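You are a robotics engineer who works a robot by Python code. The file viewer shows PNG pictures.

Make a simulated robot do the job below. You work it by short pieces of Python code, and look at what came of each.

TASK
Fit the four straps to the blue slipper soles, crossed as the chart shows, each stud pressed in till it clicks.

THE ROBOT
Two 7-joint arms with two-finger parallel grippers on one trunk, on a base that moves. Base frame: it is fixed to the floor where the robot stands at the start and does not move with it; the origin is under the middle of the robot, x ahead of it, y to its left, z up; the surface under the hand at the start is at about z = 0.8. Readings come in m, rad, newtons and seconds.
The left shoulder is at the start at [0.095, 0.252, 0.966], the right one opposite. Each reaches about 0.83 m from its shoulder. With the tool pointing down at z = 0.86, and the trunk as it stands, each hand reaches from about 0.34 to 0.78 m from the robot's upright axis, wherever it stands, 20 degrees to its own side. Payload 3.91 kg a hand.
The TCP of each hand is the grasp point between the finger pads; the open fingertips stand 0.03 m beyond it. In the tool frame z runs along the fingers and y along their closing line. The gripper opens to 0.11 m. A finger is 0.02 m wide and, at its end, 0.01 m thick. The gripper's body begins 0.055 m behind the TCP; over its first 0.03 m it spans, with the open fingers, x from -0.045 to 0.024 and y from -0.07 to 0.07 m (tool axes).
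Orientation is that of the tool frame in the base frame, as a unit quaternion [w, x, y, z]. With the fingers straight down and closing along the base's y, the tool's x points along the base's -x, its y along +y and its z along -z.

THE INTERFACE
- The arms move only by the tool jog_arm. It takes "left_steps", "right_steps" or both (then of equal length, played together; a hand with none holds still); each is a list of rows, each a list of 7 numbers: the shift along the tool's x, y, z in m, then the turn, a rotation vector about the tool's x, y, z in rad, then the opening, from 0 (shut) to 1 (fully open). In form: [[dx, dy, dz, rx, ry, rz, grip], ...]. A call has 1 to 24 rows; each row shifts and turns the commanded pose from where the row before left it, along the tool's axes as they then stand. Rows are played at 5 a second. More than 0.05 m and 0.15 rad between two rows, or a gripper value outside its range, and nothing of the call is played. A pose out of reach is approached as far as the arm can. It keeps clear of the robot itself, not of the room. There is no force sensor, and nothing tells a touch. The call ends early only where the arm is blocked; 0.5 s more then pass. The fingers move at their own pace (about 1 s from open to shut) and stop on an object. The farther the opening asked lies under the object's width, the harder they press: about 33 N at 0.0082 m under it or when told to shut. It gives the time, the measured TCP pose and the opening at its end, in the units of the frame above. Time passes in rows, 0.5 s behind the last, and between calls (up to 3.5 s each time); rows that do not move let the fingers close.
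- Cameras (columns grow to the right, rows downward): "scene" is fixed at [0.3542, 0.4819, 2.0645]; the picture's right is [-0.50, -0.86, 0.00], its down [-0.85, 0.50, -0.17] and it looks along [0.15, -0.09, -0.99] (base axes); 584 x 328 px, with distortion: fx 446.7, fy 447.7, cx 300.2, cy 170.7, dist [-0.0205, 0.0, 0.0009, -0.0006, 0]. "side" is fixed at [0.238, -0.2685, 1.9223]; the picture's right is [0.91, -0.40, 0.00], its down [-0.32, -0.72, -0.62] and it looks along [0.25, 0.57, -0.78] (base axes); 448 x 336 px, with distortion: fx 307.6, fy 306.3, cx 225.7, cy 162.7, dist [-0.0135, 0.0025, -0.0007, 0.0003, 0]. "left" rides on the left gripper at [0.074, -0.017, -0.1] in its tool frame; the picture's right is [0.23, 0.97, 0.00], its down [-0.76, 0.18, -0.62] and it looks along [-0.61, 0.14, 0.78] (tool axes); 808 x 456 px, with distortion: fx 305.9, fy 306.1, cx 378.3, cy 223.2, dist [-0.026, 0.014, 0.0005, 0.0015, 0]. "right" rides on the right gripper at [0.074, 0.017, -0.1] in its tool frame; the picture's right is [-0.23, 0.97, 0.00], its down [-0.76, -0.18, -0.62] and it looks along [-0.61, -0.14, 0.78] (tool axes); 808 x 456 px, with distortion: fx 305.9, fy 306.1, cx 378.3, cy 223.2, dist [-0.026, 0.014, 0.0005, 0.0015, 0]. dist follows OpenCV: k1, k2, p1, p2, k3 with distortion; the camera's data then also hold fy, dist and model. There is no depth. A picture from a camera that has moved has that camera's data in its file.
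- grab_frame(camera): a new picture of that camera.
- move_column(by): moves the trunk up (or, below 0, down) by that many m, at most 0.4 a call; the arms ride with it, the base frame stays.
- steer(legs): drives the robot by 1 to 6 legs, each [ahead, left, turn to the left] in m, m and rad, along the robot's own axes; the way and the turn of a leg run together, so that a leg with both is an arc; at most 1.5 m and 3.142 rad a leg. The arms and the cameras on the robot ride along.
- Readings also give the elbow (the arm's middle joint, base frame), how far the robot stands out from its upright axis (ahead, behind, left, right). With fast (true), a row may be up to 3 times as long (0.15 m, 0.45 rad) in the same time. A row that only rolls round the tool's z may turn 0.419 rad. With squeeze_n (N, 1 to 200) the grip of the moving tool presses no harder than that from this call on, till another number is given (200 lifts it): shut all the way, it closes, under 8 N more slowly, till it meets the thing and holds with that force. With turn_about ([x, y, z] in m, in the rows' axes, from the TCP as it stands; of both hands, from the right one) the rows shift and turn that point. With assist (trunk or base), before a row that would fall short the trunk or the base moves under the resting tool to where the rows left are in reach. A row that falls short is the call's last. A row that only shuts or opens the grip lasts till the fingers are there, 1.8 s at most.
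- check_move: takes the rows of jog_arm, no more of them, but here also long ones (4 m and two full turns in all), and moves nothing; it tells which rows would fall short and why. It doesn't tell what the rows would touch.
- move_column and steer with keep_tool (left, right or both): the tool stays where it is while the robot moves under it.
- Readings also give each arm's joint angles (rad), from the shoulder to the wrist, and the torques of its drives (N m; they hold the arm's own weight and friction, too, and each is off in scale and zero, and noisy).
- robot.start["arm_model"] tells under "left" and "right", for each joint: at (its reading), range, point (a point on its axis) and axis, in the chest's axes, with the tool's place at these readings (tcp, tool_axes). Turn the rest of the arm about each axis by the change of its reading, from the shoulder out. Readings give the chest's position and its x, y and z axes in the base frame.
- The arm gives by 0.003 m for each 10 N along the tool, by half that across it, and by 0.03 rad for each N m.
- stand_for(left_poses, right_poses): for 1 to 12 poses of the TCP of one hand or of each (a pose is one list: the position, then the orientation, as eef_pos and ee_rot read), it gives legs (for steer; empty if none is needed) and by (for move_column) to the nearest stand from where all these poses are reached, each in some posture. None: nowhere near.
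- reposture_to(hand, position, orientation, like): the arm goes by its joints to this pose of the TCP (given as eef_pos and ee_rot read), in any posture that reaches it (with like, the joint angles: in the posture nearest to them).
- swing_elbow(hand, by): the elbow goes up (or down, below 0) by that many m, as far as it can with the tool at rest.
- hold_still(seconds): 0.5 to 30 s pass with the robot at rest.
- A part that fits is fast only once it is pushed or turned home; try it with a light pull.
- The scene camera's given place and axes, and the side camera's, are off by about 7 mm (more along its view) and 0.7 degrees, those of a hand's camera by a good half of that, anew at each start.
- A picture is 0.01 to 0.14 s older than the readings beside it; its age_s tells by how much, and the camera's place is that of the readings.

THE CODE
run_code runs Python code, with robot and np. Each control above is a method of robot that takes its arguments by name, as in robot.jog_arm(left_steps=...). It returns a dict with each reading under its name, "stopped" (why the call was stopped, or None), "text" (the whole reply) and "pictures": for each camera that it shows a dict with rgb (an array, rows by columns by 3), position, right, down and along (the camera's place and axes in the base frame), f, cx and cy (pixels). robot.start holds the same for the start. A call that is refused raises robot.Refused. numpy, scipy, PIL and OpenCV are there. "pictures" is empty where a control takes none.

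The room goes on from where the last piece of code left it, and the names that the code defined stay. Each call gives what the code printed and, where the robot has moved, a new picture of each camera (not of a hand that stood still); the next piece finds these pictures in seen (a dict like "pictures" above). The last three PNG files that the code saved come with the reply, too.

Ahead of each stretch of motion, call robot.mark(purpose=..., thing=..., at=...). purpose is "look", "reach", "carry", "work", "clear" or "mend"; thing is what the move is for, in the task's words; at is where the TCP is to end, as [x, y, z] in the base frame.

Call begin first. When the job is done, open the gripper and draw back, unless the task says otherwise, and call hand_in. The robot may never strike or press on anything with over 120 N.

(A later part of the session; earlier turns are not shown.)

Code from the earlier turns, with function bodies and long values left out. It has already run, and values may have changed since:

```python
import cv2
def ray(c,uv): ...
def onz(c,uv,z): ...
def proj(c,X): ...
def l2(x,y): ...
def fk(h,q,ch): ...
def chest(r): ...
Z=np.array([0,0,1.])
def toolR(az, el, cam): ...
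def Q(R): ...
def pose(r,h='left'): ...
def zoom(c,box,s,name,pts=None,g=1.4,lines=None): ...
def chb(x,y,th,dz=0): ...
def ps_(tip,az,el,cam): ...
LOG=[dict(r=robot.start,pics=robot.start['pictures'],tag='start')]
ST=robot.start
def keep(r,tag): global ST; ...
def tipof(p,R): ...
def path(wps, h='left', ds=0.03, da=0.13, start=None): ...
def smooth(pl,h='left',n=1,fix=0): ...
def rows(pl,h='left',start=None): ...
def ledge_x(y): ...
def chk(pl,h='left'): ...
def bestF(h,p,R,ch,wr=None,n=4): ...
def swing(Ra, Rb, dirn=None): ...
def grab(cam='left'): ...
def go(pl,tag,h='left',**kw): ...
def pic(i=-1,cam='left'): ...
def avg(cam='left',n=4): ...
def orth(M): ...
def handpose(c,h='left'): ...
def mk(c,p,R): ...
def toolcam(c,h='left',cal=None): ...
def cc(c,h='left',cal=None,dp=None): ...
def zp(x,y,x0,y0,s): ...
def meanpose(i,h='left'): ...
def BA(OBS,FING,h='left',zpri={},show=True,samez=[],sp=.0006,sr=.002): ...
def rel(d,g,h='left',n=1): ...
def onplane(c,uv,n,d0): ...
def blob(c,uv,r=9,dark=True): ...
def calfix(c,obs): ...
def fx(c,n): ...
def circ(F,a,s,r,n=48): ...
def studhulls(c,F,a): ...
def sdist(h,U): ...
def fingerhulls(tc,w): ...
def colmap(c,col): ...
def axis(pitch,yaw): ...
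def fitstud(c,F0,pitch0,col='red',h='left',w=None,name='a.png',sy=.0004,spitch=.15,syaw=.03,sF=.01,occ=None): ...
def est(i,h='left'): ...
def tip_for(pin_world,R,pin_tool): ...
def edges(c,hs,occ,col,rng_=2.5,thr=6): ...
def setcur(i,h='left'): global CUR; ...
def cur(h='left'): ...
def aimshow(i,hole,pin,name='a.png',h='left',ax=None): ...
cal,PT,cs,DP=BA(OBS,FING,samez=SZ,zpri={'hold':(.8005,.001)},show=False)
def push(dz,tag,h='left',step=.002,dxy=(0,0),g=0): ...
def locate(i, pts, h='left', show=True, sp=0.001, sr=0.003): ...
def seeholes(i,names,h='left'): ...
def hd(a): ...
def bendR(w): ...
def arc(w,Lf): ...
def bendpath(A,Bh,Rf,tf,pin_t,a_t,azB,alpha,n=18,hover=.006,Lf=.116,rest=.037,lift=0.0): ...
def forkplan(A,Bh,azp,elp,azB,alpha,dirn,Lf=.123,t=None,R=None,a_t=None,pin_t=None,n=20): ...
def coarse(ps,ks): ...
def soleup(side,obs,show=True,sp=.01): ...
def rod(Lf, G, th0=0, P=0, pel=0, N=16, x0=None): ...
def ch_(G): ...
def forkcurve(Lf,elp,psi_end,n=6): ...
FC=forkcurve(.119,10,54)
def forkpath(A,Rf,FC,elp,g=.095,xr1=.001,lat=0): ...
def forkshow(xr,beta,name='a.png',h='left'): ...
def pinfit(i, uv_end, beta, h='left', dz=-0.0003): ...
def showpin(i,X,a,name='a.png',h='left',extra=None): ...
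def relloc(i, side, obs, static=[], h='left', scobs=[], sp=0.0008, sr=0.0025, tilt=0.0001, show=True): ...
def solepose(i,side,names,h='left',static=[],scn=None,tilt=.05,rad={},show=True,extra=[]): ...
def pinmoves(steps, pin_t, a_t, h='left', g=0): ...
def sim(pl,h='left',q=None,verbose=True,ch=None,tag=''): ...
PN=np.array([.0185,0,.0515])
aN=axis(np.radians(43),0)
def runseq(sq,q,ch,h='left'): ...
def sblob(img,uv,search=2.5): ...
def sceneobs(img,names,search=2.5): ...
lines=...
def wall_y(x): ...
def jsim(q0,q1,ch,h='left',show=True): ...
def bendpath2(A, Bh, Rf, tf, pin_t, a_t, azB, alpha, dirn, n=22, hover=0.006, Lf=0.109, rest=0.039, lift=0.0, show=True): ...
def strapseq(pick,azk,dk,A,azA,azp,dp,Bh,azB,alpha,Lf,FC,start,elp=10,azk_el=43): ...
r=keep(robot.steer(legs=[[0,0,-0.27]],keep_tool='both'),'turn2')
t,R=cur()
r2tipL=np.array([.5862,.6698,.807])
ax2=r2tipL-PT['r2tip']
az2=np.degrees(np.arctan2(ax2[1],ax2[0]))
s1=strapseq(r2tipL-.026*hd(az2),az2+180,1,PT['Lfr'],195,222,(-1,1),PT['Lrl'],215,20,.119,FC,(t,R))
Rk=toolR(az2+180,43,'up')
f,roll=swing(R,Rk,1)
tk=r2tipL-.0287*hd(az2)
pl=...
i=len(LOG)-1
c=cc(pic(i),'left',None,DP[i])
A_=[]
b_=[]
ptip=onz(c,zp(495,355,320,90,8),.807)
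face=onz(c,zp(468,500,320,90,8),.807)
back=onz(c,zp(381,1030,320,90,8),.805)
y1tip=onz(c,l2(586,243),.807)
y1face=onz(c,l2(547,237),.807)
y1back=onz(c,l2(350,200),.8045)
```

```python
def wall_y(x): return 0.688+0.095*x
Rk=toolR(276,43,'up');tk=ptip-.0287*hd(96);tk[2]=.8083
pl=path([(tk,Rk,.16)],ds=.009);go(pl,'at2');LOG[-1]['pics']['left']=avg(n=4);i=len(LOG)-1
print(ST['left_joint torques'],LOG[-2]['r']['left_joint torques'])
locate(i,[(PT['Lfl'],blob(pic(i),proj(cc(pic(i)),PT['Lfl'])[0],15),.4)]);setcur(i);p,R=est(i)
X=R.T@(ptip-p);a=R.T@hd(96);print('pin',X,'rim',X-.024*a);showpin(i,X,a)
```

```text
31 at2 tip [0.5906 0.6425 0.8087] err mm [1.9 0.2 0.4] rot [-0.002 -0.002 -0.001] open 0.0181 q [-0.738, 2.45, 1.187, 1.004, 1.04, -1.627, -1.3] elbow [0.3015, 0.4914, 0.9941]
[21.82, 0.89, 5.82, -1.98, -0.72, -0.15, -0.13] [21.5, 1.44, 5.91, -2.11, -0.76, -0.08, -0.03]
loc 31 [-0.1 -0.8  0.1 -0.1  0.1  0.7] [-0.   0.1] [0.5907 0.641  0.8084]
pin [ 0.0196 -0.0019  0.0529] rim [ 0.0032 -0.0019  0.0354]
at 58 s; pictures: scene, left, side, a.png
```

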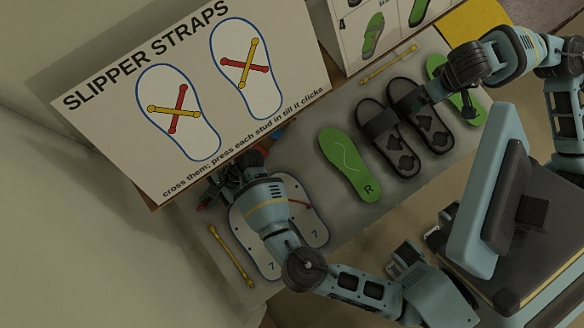

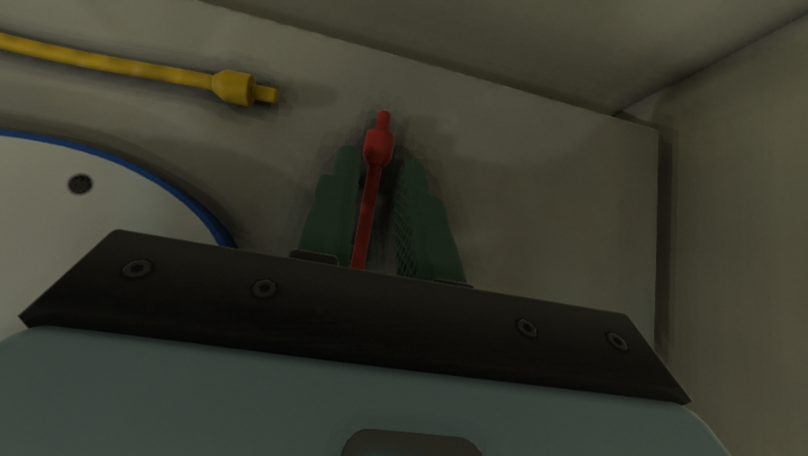

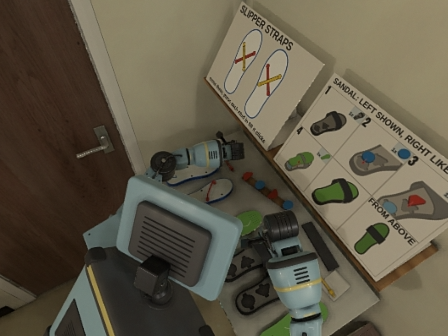

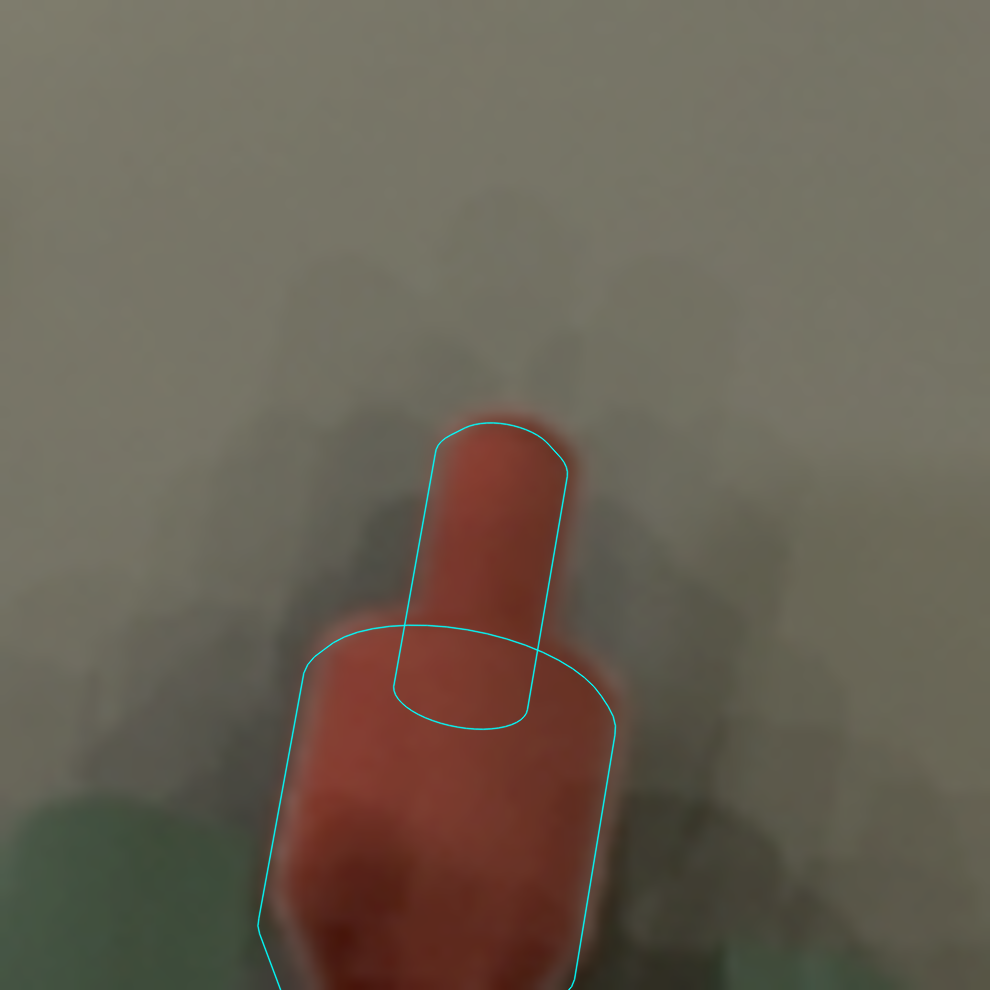

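```python
d=.002*hd(96)-.0015*R[:,1];pl=rel(d,.12);pl.append((pl[0][0],pl[0][1],0.))
go(pl,'close2');LOG[-1]['pics']['left']=avg(n=6);i=len(LOG)-1
locate(i,[(PT['Lfl'],blob(pic(i),proj(cc(pic(i)),PT['Lfl'])[0],15),.4)]);setcur(i);p,R=est(i)
def apex(i,col='red',h='left',u0=None):
    # outline apex of the held pin, along its direction in the picture
    c=pic(i,h);cm=cv2.GaussianBlur(colmap(c,col).astype(np.float32),(0,0),.5);tc=toolcam(c,h)
    X=np.array([.018,0,.0515]);u=proj(tc,X)[0];d=u-proj(tc,X-.012*aN)[0];d/=np.linalg.norm(d);n=np.array([-d[1],d[0]])
    S_,T_=np.meshgrid(np.arange(-18,18,.1),np.arange(-14,14.01,.1),indexing='ij');U=(u+S_[...,None]*d+T_[...,None]*n).astype(np.float32)
    M=cv2.remap(cm,U[...,0],U[...,1],cv2.INTER_CUBIC);bg=np.median(M[-20:]);mid=M[:,110:171].mean(1)
    k=np.nonzero(M[:,90:191].max(1)>bg+.5*(np.percentile(M[:120],80)-bg))[0].max()
    row=M[k-90:k-40].mean(0);lv=bg+.5*(row.max()-bg);j=np.nonzero(row>lv)[0];jc=(j.min()+j.max())/2
    pr=M[:,int(jc)-8:int(jc)+9].mean(1);k=np.nonzero(pr>lv)[0].max()
    return u+(-18+.1*k-.35)*d+(-14+.1*jc)*n
print(apex(10),zp(527,472,320,60,8),apex(22),zp(492,158,325,95,8))
ap=apex(i);PA,aA=pinfit(i,ap,43);print(ap,PA,'height if so',(p+R@PA)[2]);showpin(i,PA,aA)
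```

```text
32 close2 tip [0.5888 0.6436 0.8085] err mm [-0.2  0.7  0.1] rot [-0.001 -0.001 -0.002] open 0.0054 q [-0.737, 2.445, 1.185, 1.007, 1.038, -1.623, -1.302] elbow [0.3, 0.4914, 0.9985]
loc 32 [-0.4 -0.   0.3 -0.1  0.3 -0.1] [-0. -0.] [0.5892 0.6431 0.8088]
[385.6001 119.5272] (385.4375, 118.5625) [386.0159 115.0328] (386.0625, 114.3125)
[386.4299 114.3936] [ 0.0188 -0.0003  0.0515] height if so 0.8078312894529326
at 58 s; pictures: scene, left, side, a.png
```

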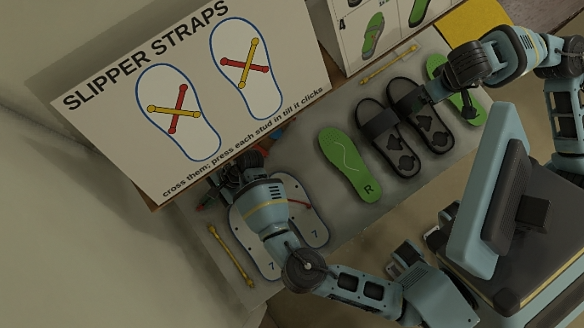

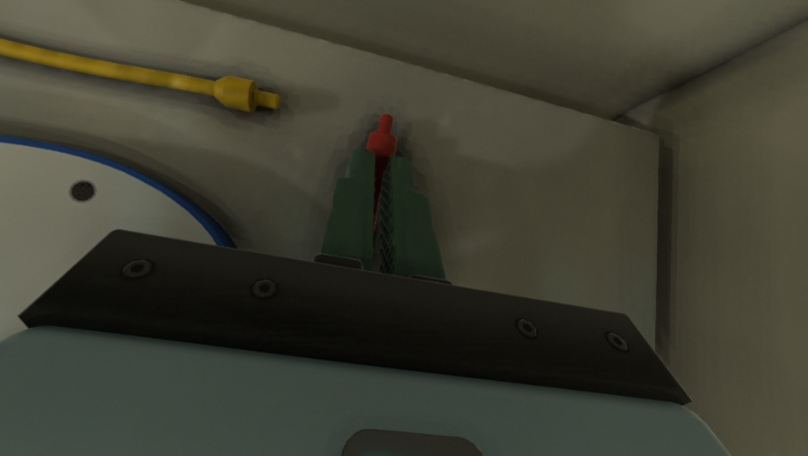

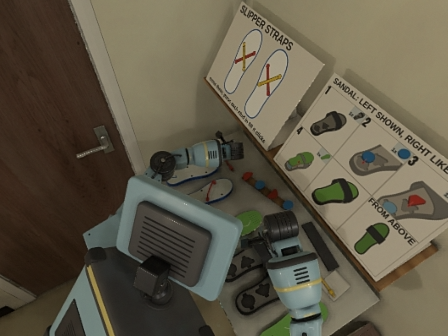

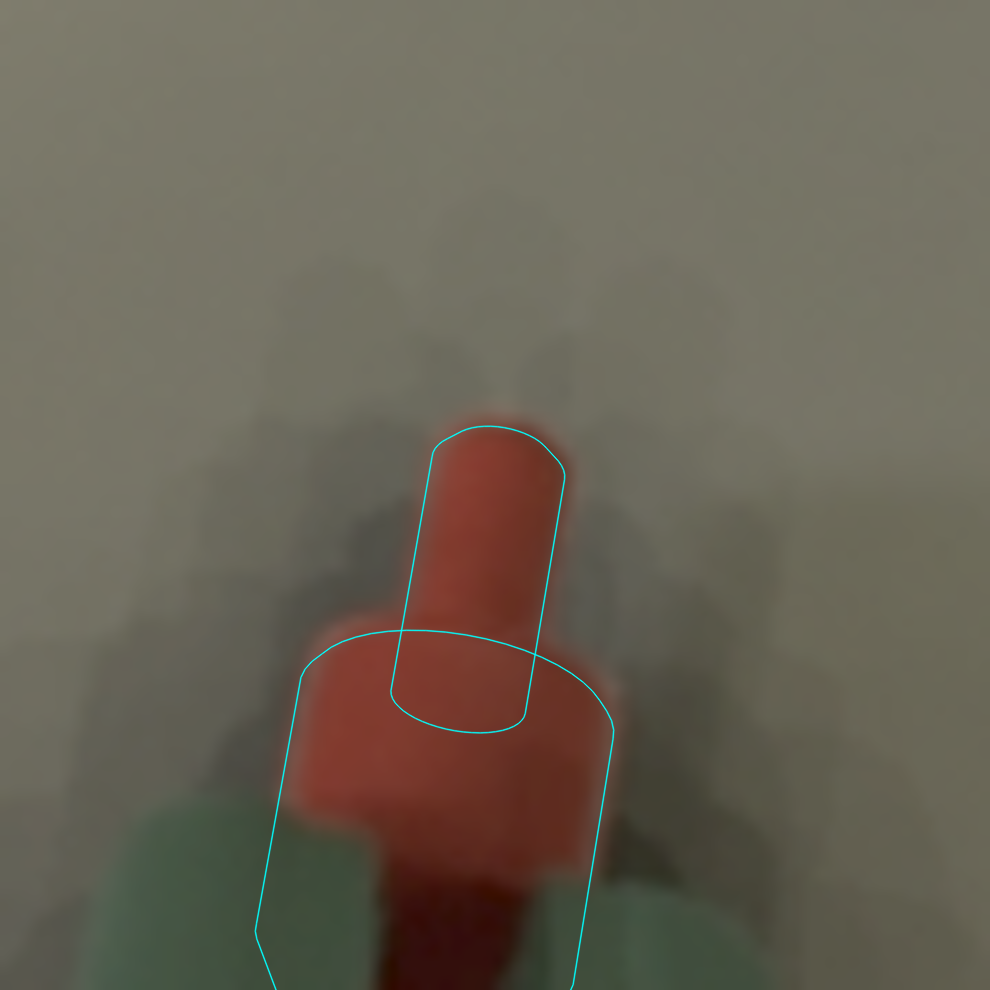

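```python
_apex=apex
def apex(i,col='red',h='left'):
    tc=toolcam(pic(i,h),h);X=np.array([.018,0,.0515]);d=proj(tc,X)[0]-proj(tc,X-.012*aN)[0];return _apex(i,col,h)+.8*d/np.linalg.norm(d)
PA,aA=pinfit(i,apex(i),43,dz=0.);print(PA)
t,R=cur();RA=toolR(195,47,'down');f,roll=swing(R,RA,-1);tA=tip_for(PT['Lfr']+[0,0,.006],RA,PA)
pl=smooth(path([(t+[-.003,-.004,.03],R,0,.015),(np.array([.56,.61,.885]),f(.16),0),(np.array([.50,.55,.895]),f(.7),0),(tA+[0,0,.018],RA,0),(tA,RA,0,.009)],da=.145),n=1,fix=1);sim(pl);chk(pl);print(roll)
robot.mark(purpose='carry',thing='red strap to the left sole, front inner hole',at=list(tA-.03*RA[:,2]))
go(pl,'over2');LOG[-1]['pics']['left']=avg(n=6);i=len(LOG)-1
PA2,_=pinfit(i,apex(i),43,dz=0.);print(PA2)
x0,y0=showpin(i,PA2,aA,extra=proj(cc(pic(),'left',None,meanpose(i)),[PT['Lfr']]))
```

```text
[ 0.0191 -0.0003  0.0518]
 n 22 err 0.0000 margin 0.13 (j2) ledge 0.052 wall 0.036 bodyz 0.844 camz 0.879 armz 0.914 q [-0.37  1.61  1.19  2.13  1.16 -1.14  0.8 ] el [0.05 0.6  0.97]
every row is in reach
-2.052856427323705
33 over2 tip [0.4838 0.5306 0.851 ] err mm [ 0.1  1.4 -2. ] rot [ 0.005 -0.001  0.001] open 0.0053 q [-0.696, 1.606, 1.499, 2.126, 1.134, -1.133, 0.801] elbow [0.0527, 0.5986, 0.9683]
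[0.0185 0.     0.0518]
at 63 s; pictures: scene, left, side, a.png
```

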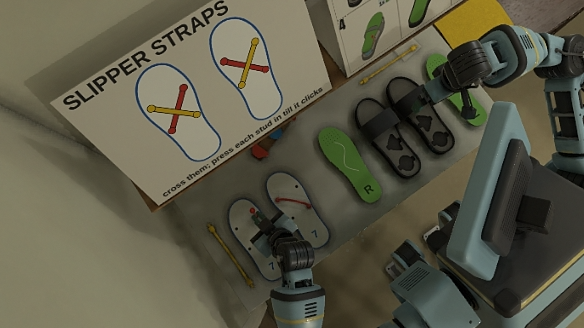

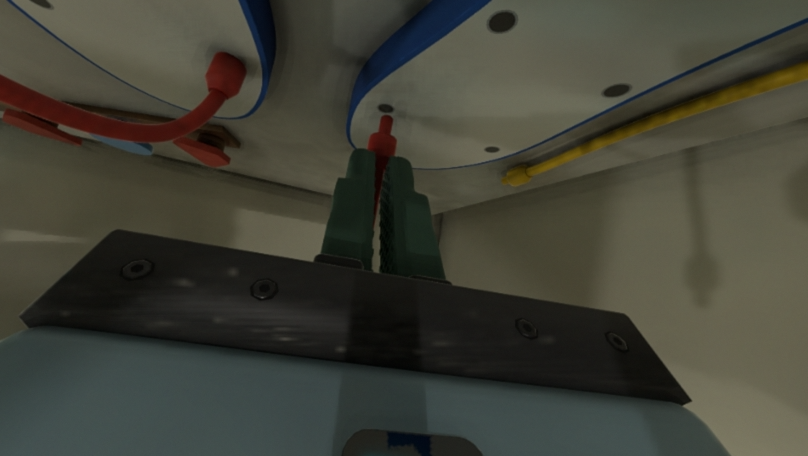

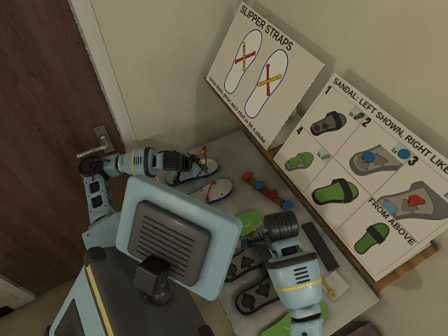

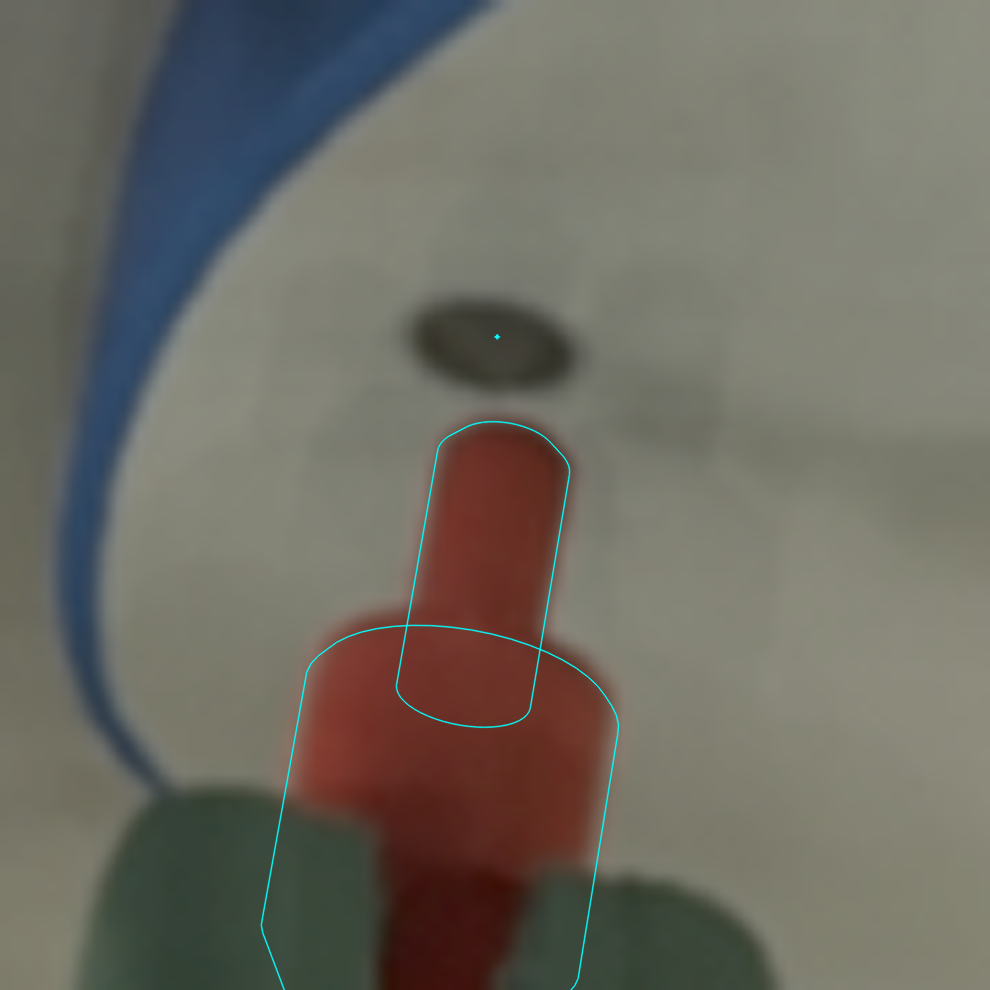

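```python
PA,aA=pinfit(i,apex(i),41,dz=0.)
p,R=solepose(i,'L',['Lfr','Lfl','Lrr','Lrl'],tilt=1e-4,rad={'Lfr':9});off=p+R@PA-PT['Lfr'];print(PA,off,R@aA)
def enter(off,pin_t,a_t,depth=.004,lag=.002,h='left',fix=1.):
    n=4;tot=off[2]+depth+lag
    return pinmoves([([-off[0],-off[1],-(off[2]-.002)*.8],fix)]+[([-off[0],-off[1],-(off[2]-.002)-(depth+lag+.002)*k/(n-1)],fix) for k in range(1,n)],pin_t,a_t,h)
robot.mark(purpose='work',thing='red strap stud into the left sole, front inner hole',at=list(p-off-[0,0,.012]))
go(enter(off,PA,aA),'in2');LOG[-1]['pics']['left']=avg(n=4);i=len(LOG)-1;print(ST['left_joint torques'],LOG[-2]['r']['left_joint torques'])
x0,y0=showpin(i,PA,aA,extra=proj(cc(pic(),'left',None,meanpose(i)),[PT['Lfr']]))
```

```text
sole [-0.0004 -0.0006 -0.0011 -0.     -0.      0.    ] hand [ 0.   0.  -0.7 -0.1  0.5  0. ] res [-0.4  0.   1.1 -0.4  0.2 -0.2 -0.5  0.3]
[0.0183 0.0001 0.0522] [0.0013 0.002  0.0037] [ 0.034   0.0133 -0.9993]
34 in2 tip [0.4847 0.528  0.8419] err mm [ 1.  -0.6  1.2] rot [ 0.001 -0.004  0.001] open 0.0053 q [-0.696, 1.618, 1.487, 2.114, 1.155, -1.143, 0.796] elbow [0.0574, 0.5981, 0.9722]
[7.9, 2.12, 6.32, 0.04, 0.01, -0.04, -0.01] [9.84, 2.65, 8.34, -0.24, -0.38, 0.39, -0.07]
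at 64 s; pictures: scene, left, side, a.png
```

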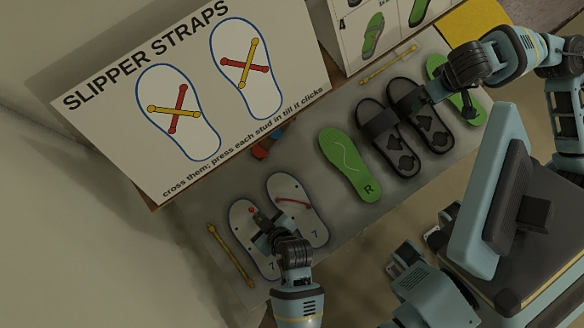

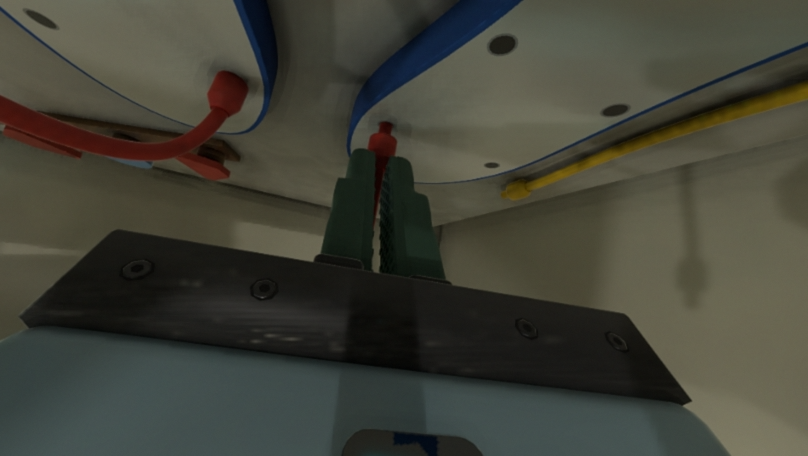

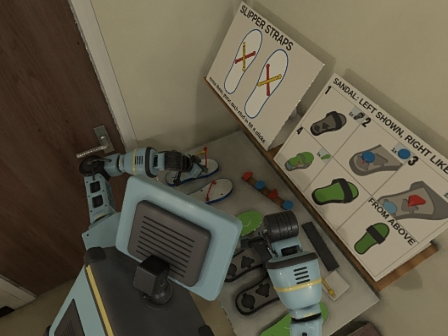

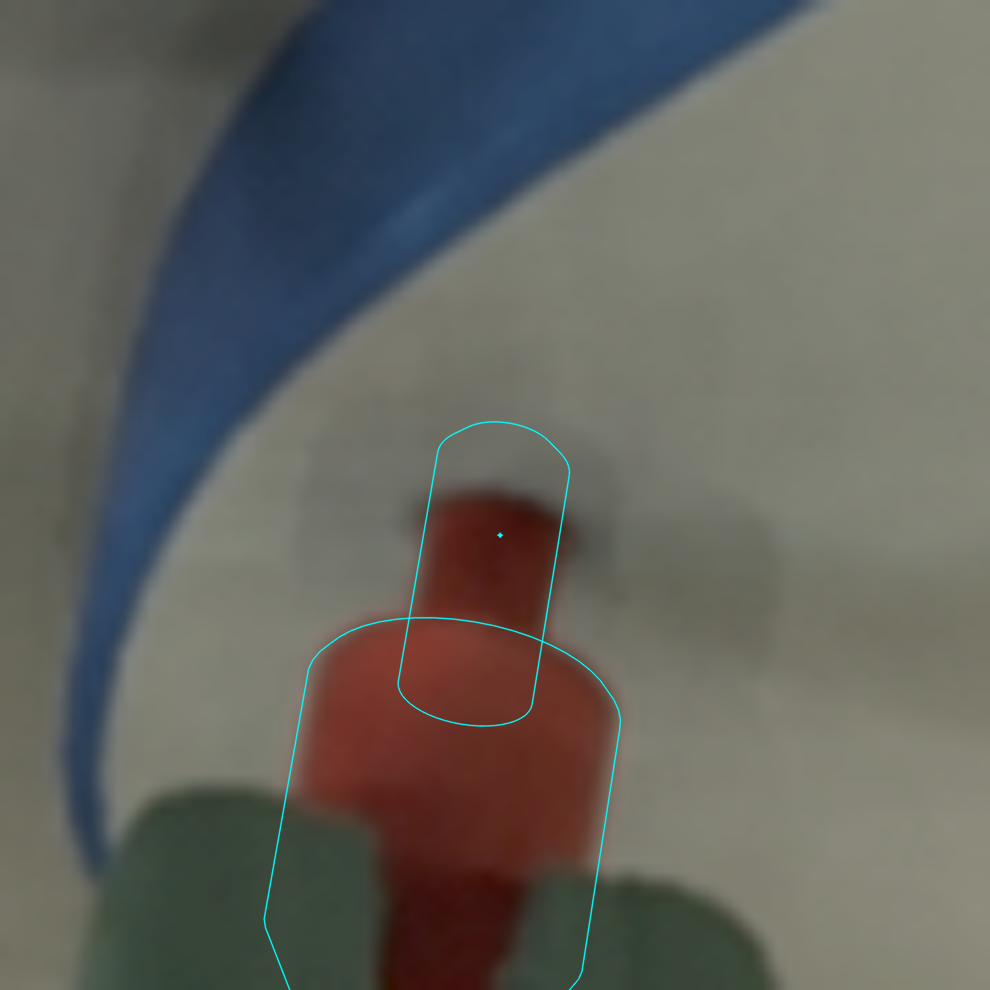

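```python
def force(i,i0,h='left'):
    q=np.array(LOG[i]['r'][h+'_joint angles']);p,R,ps,axs=fk(h,q,chest(LOG[i]['r']));J=np.cross(axs,p+R@PN-ps)
    dt=np.array(LOG[i]['r'][h+'_joint torques'])-np.array(LOG[i0]['r'][h+'_joint torques']);w=np.array([1,1,1,1,3,3,3.])
    return np.round(np.linalg.lstsq(J*w[:,None],dt*w,rcond=None)[0],1)
print('earlier',force(13,11),force(14,11),force(15,11),force(26,23))
push(.020,'press2',step=.0029);i=len(LOG)-1;print('force',force(i,33))
x0,y0=showpin(i,PA,aA,extra=proj(cc(pic(),'left',None,meanpose(i)),[PT['Lfr']]))
p,R=solepose(i,'L',['Lfl','Lrr','Lrl'],tilt=1e-4);print(p+R@PA-PT['Lfr'])
```

```text
earlier [  3.4  -0.1 -13.2] [  5.5   0.2 -19.4] [  6.6   0.4 -25.5] [  6.6  -3.3 -29.1]
35 press2 tip [0.4816 0.5289 0.834 ] err mm [-2.8  0.4 11.8] rot [ 0.011 -0.026  0.003] open 0.0053 q [-0.71, 1.606, 1.459, 2.129, 1.101, -1.101, 0.826] elbow [0.0534, 0.5958, 0.9716]
torques [-1.83, 2.8, -2.53, 1.17, 2.07, -1.15, 0.0]
force [  4.1  -1.8 -25.6]
sole [-0.001  -0.0003 -0.0011 -0.     -0.      0.    ] hand [ 0.  -0.  -0.4  0.8  0.2 -0. ] res [ 0.5 -0.1  0.  -0.4 -0.3  0.5]
[ 0.0005  0.0002 -0.0128]
at 66 s; pictures: scene, left, side, a.png
```

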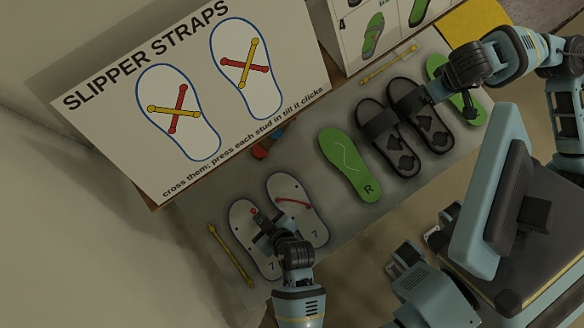

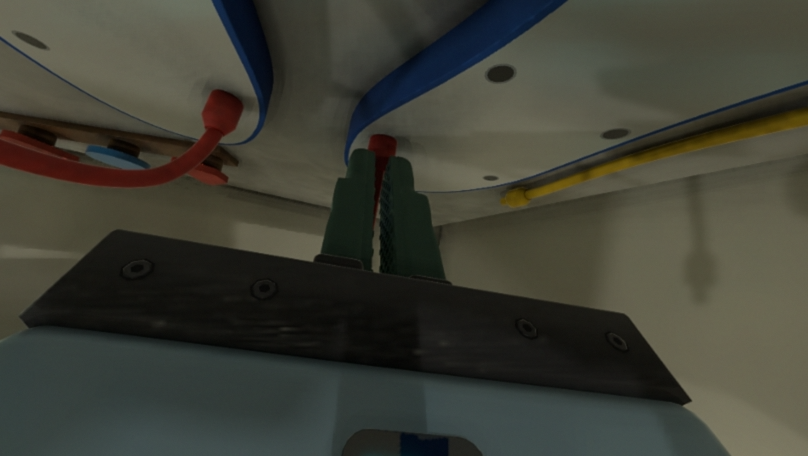

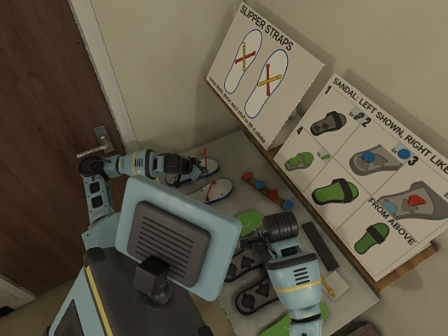

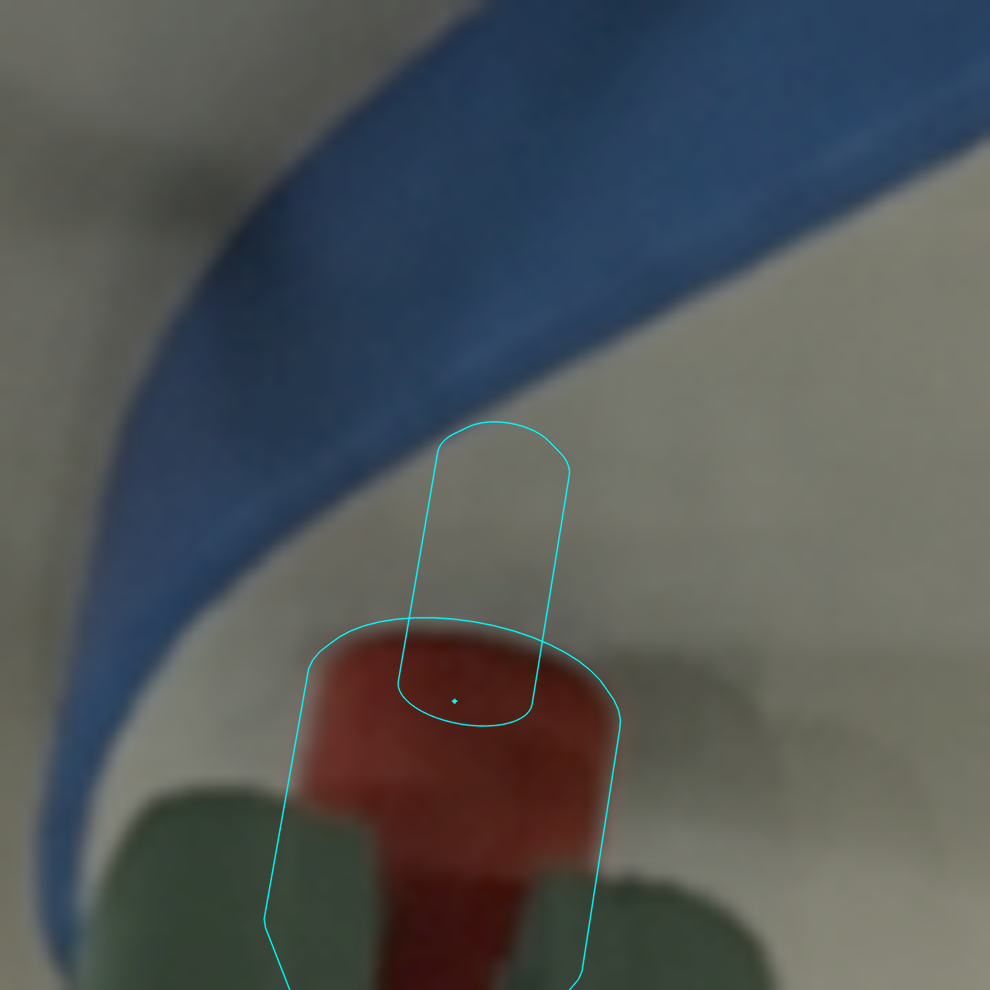

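```python
push(-.0175,'pull2',step=.005);i=len(LOG)-1;print('force',force(i,33))
x0,y0=showpin(i,PA,aA,extra=proj(cc(pic(),'left',None,meanpose(i)),[PT['Lfr']]))
```

```text
36 pull2 tip [0.4838 0.5294 0.8361] err mm [  1.    0.6 -15.3] rot [-0.015  0.032 -0.003] open 0.0053 q [-0.688, 1.618, 1.463, 2.11, 1.152, -1.134, 0.798] elbow [0.0554, 0.5991, 0.9744]
torques [10.48, 2.31, 8.79, -0.77, -0.39, 0.58, -0.13]
force [0.1 0.2 1.1]
at 67 s; pictures: scene, left, side, a.png
```

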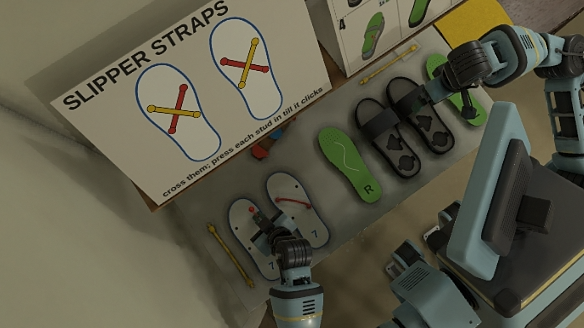

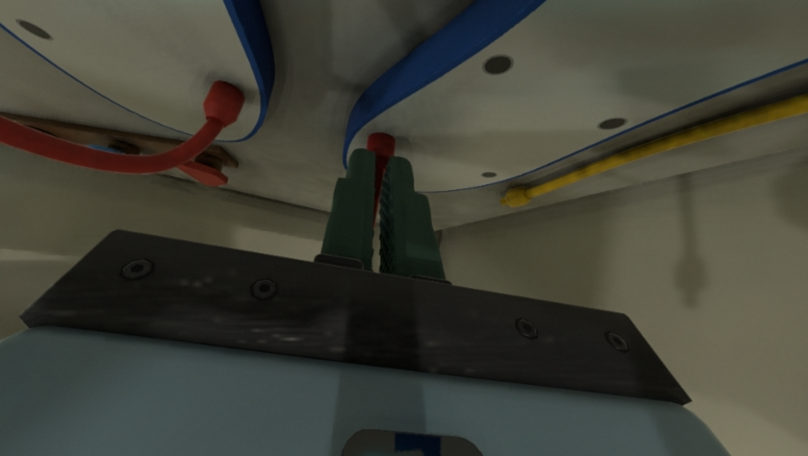

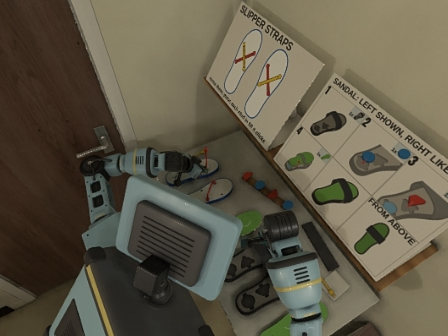

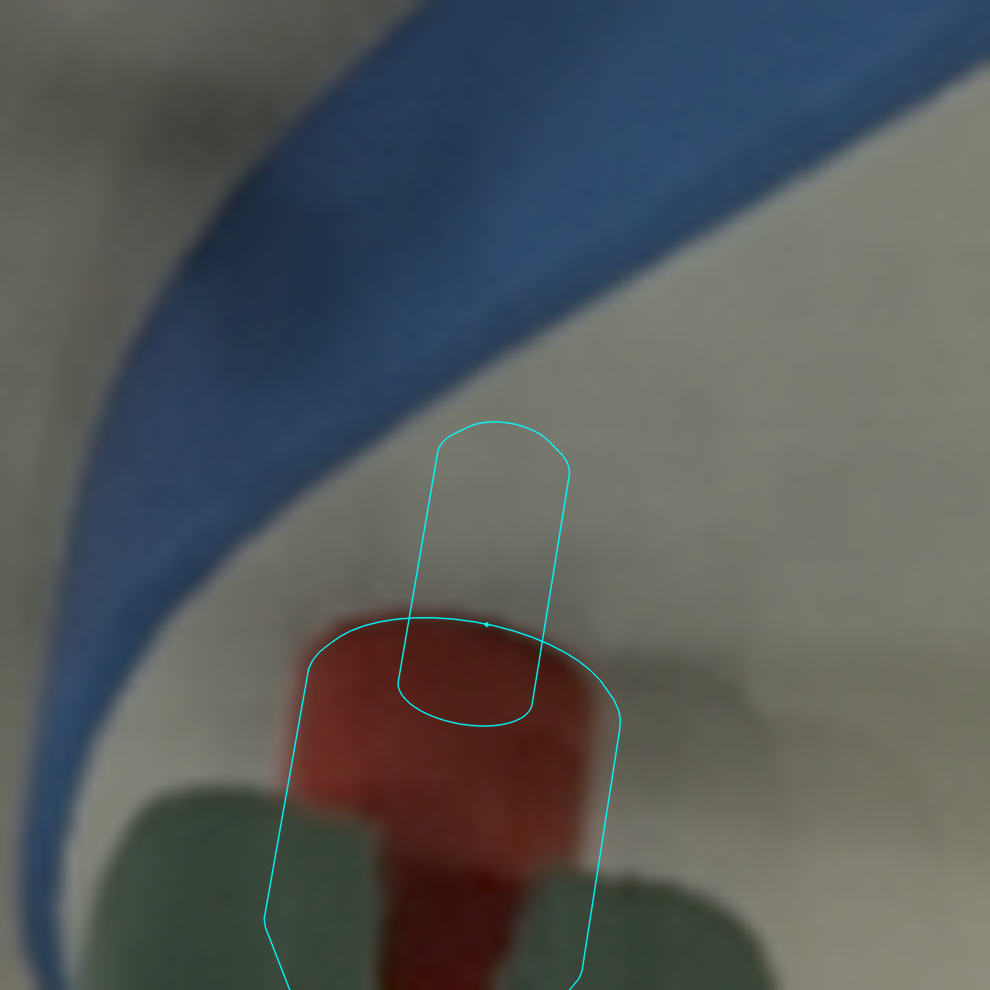

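```python
def archpts(a,b,hgt):
    s=np.linspace(0,1,40);th=np.pi*s;u=(1-np.cos(th))/2;zz=.017+hgt*np.sin(th)**.8
    P=PT[a]+u[:,None]*(PT[b]-PT[a])+zz[:,None]*Z
    return np.vstack([P]+[PT[k]+np.array([[dx,dy,.008]]) for k in(a,b) for dx,dy in((.0035,0),(-.0035,0),(0,.0035),(0,-.0035))])
def upright(a,Lf): return PT[a]+np.linspace(.02,Lf+.046,30)[:,None]*Z
def clear(pl,P,h='left',tag='',fingers=True):
    sy=-1 if h=='left' else 1;best=(9,)
    def box(X,lo,hi): return np.linalg.norm(np.maximum(np.maximum(np.array(lo)-X,X-np.array(hi)),0),axis=1).min()
    def cap(X,a,b,r): a=np.array(a);b=np.array(b);s=np.clip((X-a)@(b-a)/((b-a)@(b-a)),0,1);return np.linalg.norm(X-a-s[:,None]*(b-a),axis=1).min()-r
    out={}
    for k,(t,R,g) in enumerate(pl):
        X=(P-(t-.03*R[:,2]))@R;w=max(g*.11,.005)/2
        d={'body':box(X,[-.024,-.06,-.135],[.024,.06,-.055]),'top':box(X,[-.045,-.018,-.09],[0,.018,-.055]),'cam':min(cap(X,[.083,sy*.017,-.11],[.087,sy*.018,-.114],.022),cap(X,[.02,0,-.14],[.085,sy*.017,-.112],.008)),'wrist':cap(X,[0,0,-.16],[0,0,-.19],.052)}
        if fingers: d['finger']=min(box(X,[-.011,w,-.055],[.011,w+.015,.03]),box(X,[-.011,-w-.015,-.055],[.011,-w,.03]))
        for n,v in d.items():
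            if v-.0035<out.get(n,(9,))[0]: out[n]=(round(v-.0035,3),k)
    print(tag,'clear',{n:(float(a),b) for n,(a,b) in out.items()})
RA_red=archpts('Rfl','Rrr',.036)
def tofork(A,Lf,azp,elp,dirn,h='left',drop=.003,standoff=.020,g=.2):
    t,R=cur(h);Rf=toolR(azp,elp,'up');hh=hd(azp+180);f,roll=swing(R,Rf,dirn);Bc=A+Z*(Lf+.028);t1=t-Z*drop
    pl=[(t1,R,0),(t1,R,g)]
    p2=path([(t1-.028*R[:,2]+[0,0,.004],f(.1,.02),g,.015),(Bc-.034*hh-Z*.04,f(.6,.5),.15),(Bc-standoff*hh+Z*.001,Rf,.095)],h,da=.145,start=(t1,R))
    p2=[(a,b,min(gg,g) if k>1 else g) for k,(a,b,gg) in enumerate(p2)]
    return pl+p2,Rf
A=PT['Lfr'].copy();pl,Rf=tofork(A,.119,222,10,1);sim(pl);chk(pl[1:])
clear(pl,RA_red,tag='R arch');clear(pl[3:],upright('Lfr',.119),tag='own')
fp=forkpath(A,Rf,FC,10,xr1=.002);clear(fp,RA_red,tag='fork')
pb=bendpath2(A,PT['Lrl'],Rf,fp[-1][0],PN,aN,215,22,-1);clear(pb,RA_red,tag='bend')
```

```text
n 26 err 0.0000 margin 0.06 (j4) ledge 0.223 wall 0.035 bodyz 0.883 camz 0.866 armz 0.934 q [-0.22  1.77  0.99  2.45  0.34 -1.62 -1.53] el [0.09 0.59 1.01]
every row is in reach
R arch clear {'body': (0.042, 0), 'top': (0.075, 1), 'cam': (0.105, 1), 'wrist': (0.109, 0), 'finger': (0.037, 1)}
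own clear {'body': (0.049, 0), 'top': (0.034, 0), 'cam': (0.131, 0), 'wrist': (0.087, 0), 'finger': (0.007, 6)}
fork clear {'body': (0.055, 6), 'top': (0.056, 6), 'cam': (0.116, 6), 'wrist': (0.062, 6), 'finger': (0.085, 6)}
twist [-7, -9, 23, 18] offsets [ 0.0067  0.006  -0.0042] [-0.0013  0.0012  0.0104] roll -2.73
bend clear {'body': (0.066, 0), 'top': (0.059, 0), 'cam': (0.123, 0), 'wrist': (0.068, 0), 'finger': (0.092, 0)}
at 67 s; pictures: scene, side
```

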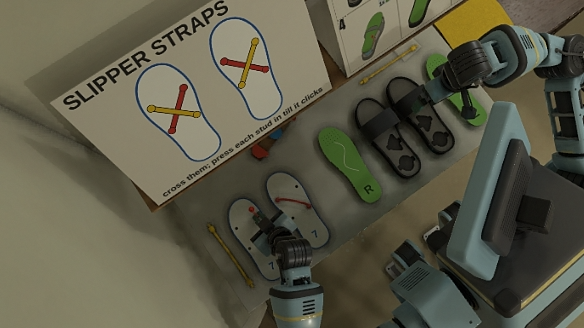

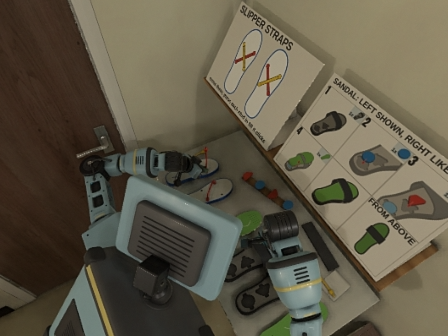

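```python
robot.mark(purpose='clear',thing='red strap on the left sole, first stud seated',at=list(pl[3][0]-.03*pl[3][1][:,2]))
go(pl[:4],'rel2')
robot.mark(purpose='reach',thing='free stud of the red strap on the left sole',at=list(pl[-1][0]-.03*Rf[:,2]))
go(pl[4:],'prefork2');LOG[-1]['pics']['left']=avg(n=4);i=len(LOG)-1
sc=avg('scene',6);zoom(sc,(210,170,310,260),10,'b.png',g=1.6)
soleup('L',sceneobs(sc,['Lfl','Lrl']));A=PT['Lfr'].copy()
c=cc(pic(),'left',None,meanpose(i))
zoom(pic(),(320,100,450,230),8,'a.png',g=1.7,pts=proj(c,[A+Z*z for z in(.136,.141,.153,.165)]))
```

```text
37 rel2 tip [0.4707 0.5271 0.8519] err mm [-1.8  1.3  0.5] rot [ 0.001 -0.002 -0.003] open 0.0224 q [-0.66, 1.581, 1.473, 2.183, 1.103, -1.173, 0.801] elbow [0.0458, 0.5992, 0.9691]
38 prefork2 tip [0.4714 0.5142 0.9661] err mm [ 2.5 -1.7  0.1] rot [ 0.004  0.002 -0.   ] open 0.0109 q [-0.553, 1.754, 1.353, 2.447, 0.314, -1.651, -1.599] elbow [0.0939, 0.5927, 0.9891]
sole L [ 0.0009 -0.0011  0.0028] [-0.  -0.1  0.   0.1]
at 74 s; pictures: scene, left, side, b.png, a.png
```

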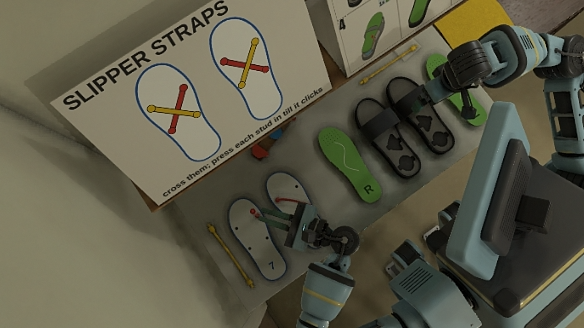

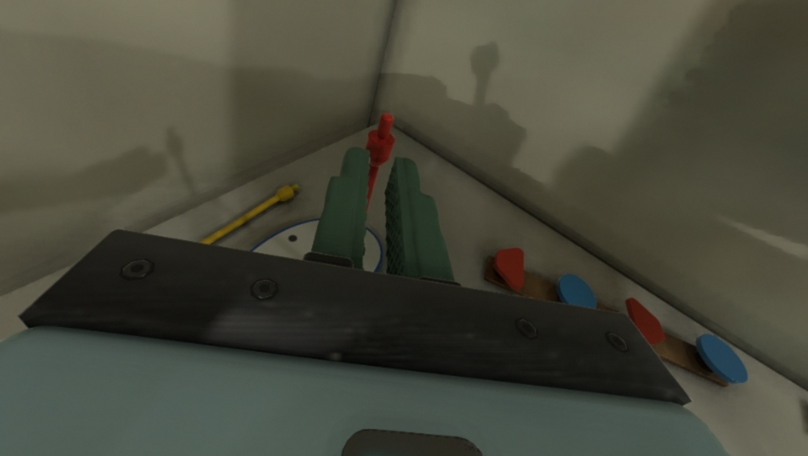

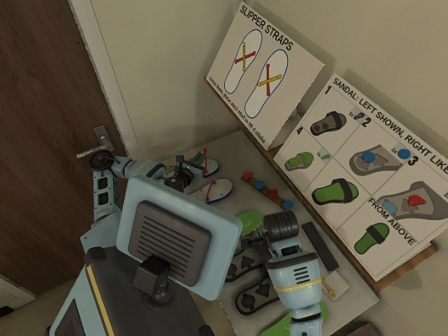

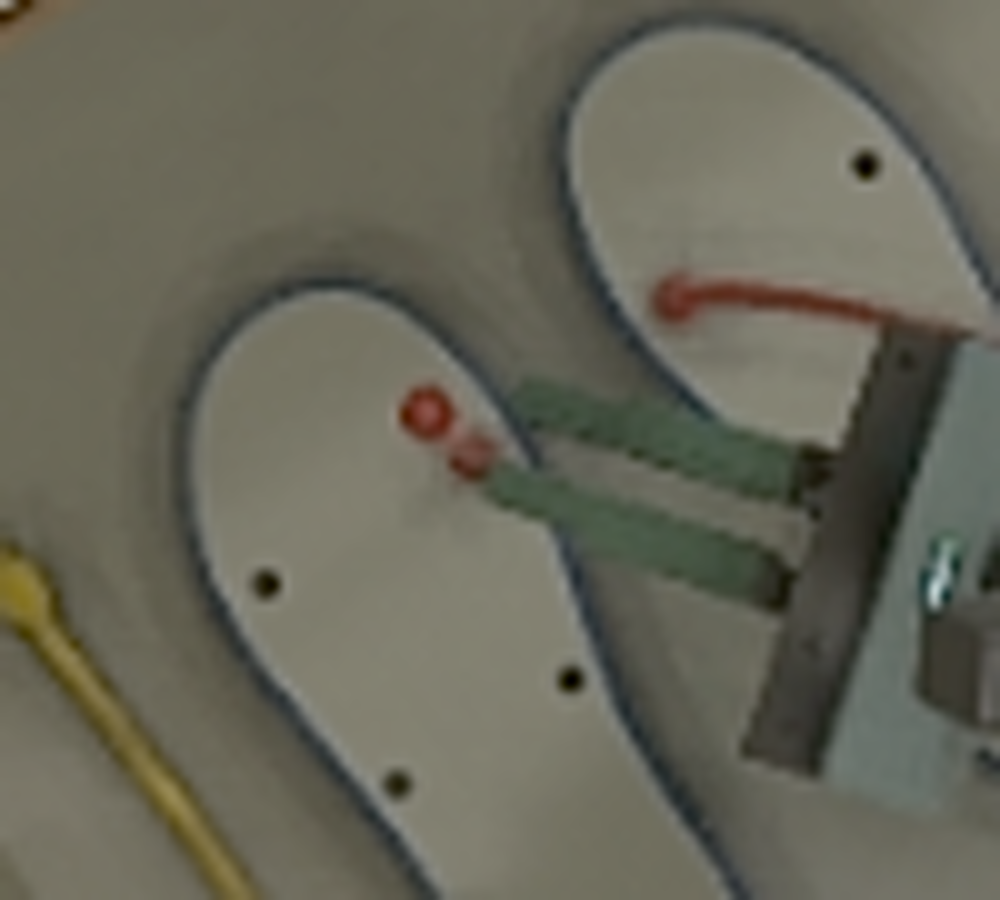

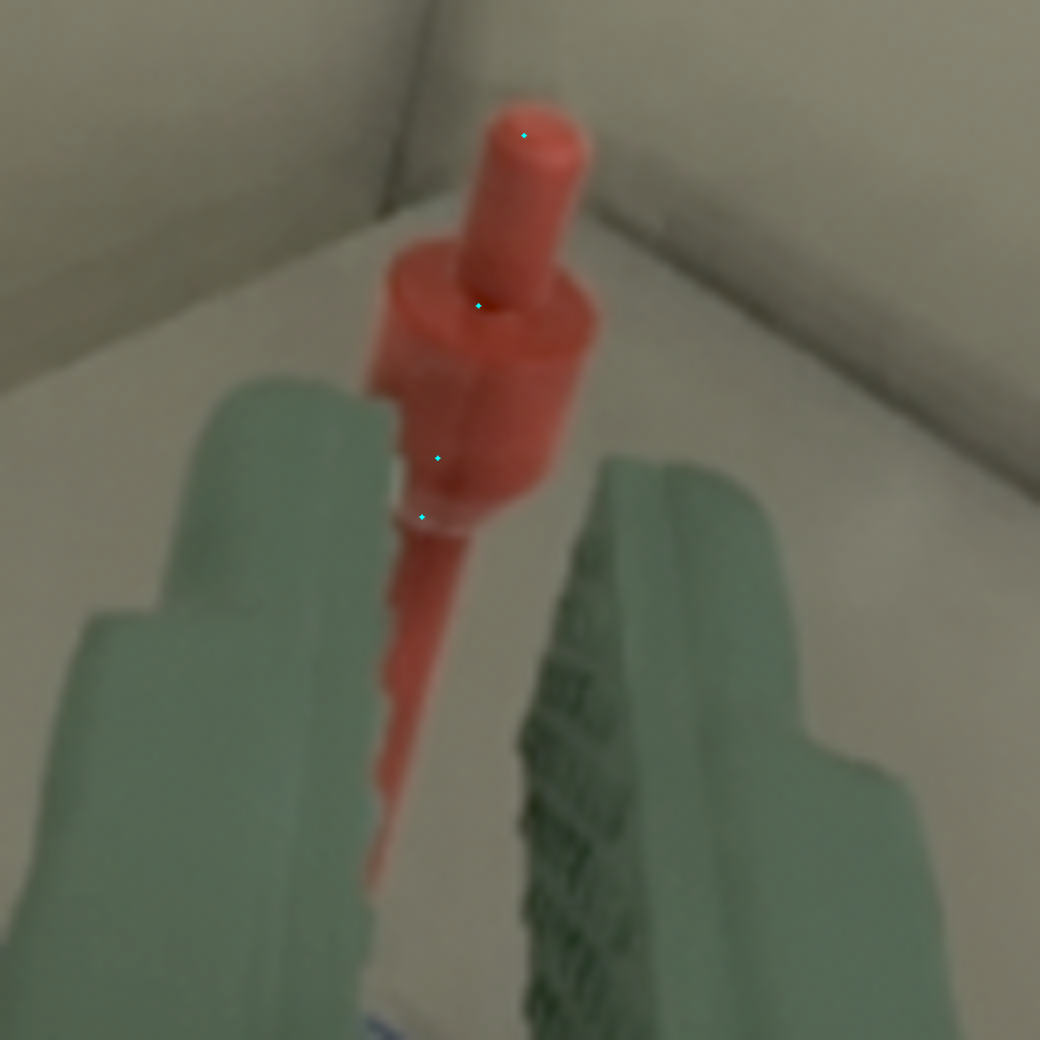

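```python
def seenB(uv,A,h='left'):
    t,R=cur(h);p=t-.03*R[:,2];hh=R[:,2]*[1,1,0];hh/=np.linalg.norm(hh);n_=R.T@hh
    X=onplane(toolcam(pic(-1,h),h),uv,n_,n_@(R.T@(A-p)));return p+R@X,X
Bw,X=seenB(zp(494,297,320,100,8),A);print(Bw-A,X)
Af=np.r_[Bw[:2],A[2]+(Bw[2]-A[2]-.153)*.5]
fp=forkpath(Af+[0,0,.001],Rf,FC,10);sim(fp);chk(fp)
go(fp,'fork2');LOG[-1]['pics']['left']=avg(n=4);forkshow(.003,45)
```

```text
[ 0.0006 -0.0006  0.1538] [ 0.0092 -0.0003  0.0493]
 n 7 err 0.0000 margin 0.12 (j4) ledge 0.222 wall 0.044 bodyz 0.902 camz 1.020 armz 0.915 q [-0.54  1.81  1.18  2.16  0.22 -1.38 -1.53] el [0.11 0.59 0.99]
every row is in reach
39 fork2 tip [0.5345 0.5732 0.9298] err mm [-1.9  0.2 -2.1] rot [-0.003  0.006  0.003] open 0.0109 q [-0.689, 1.794, 1.339, 2.155, 0.209, -1.389, -1.566] elbow [0.1115, 0.5926, 0.9833]
at 76 s; pictures: scene, left, side, a.png
```

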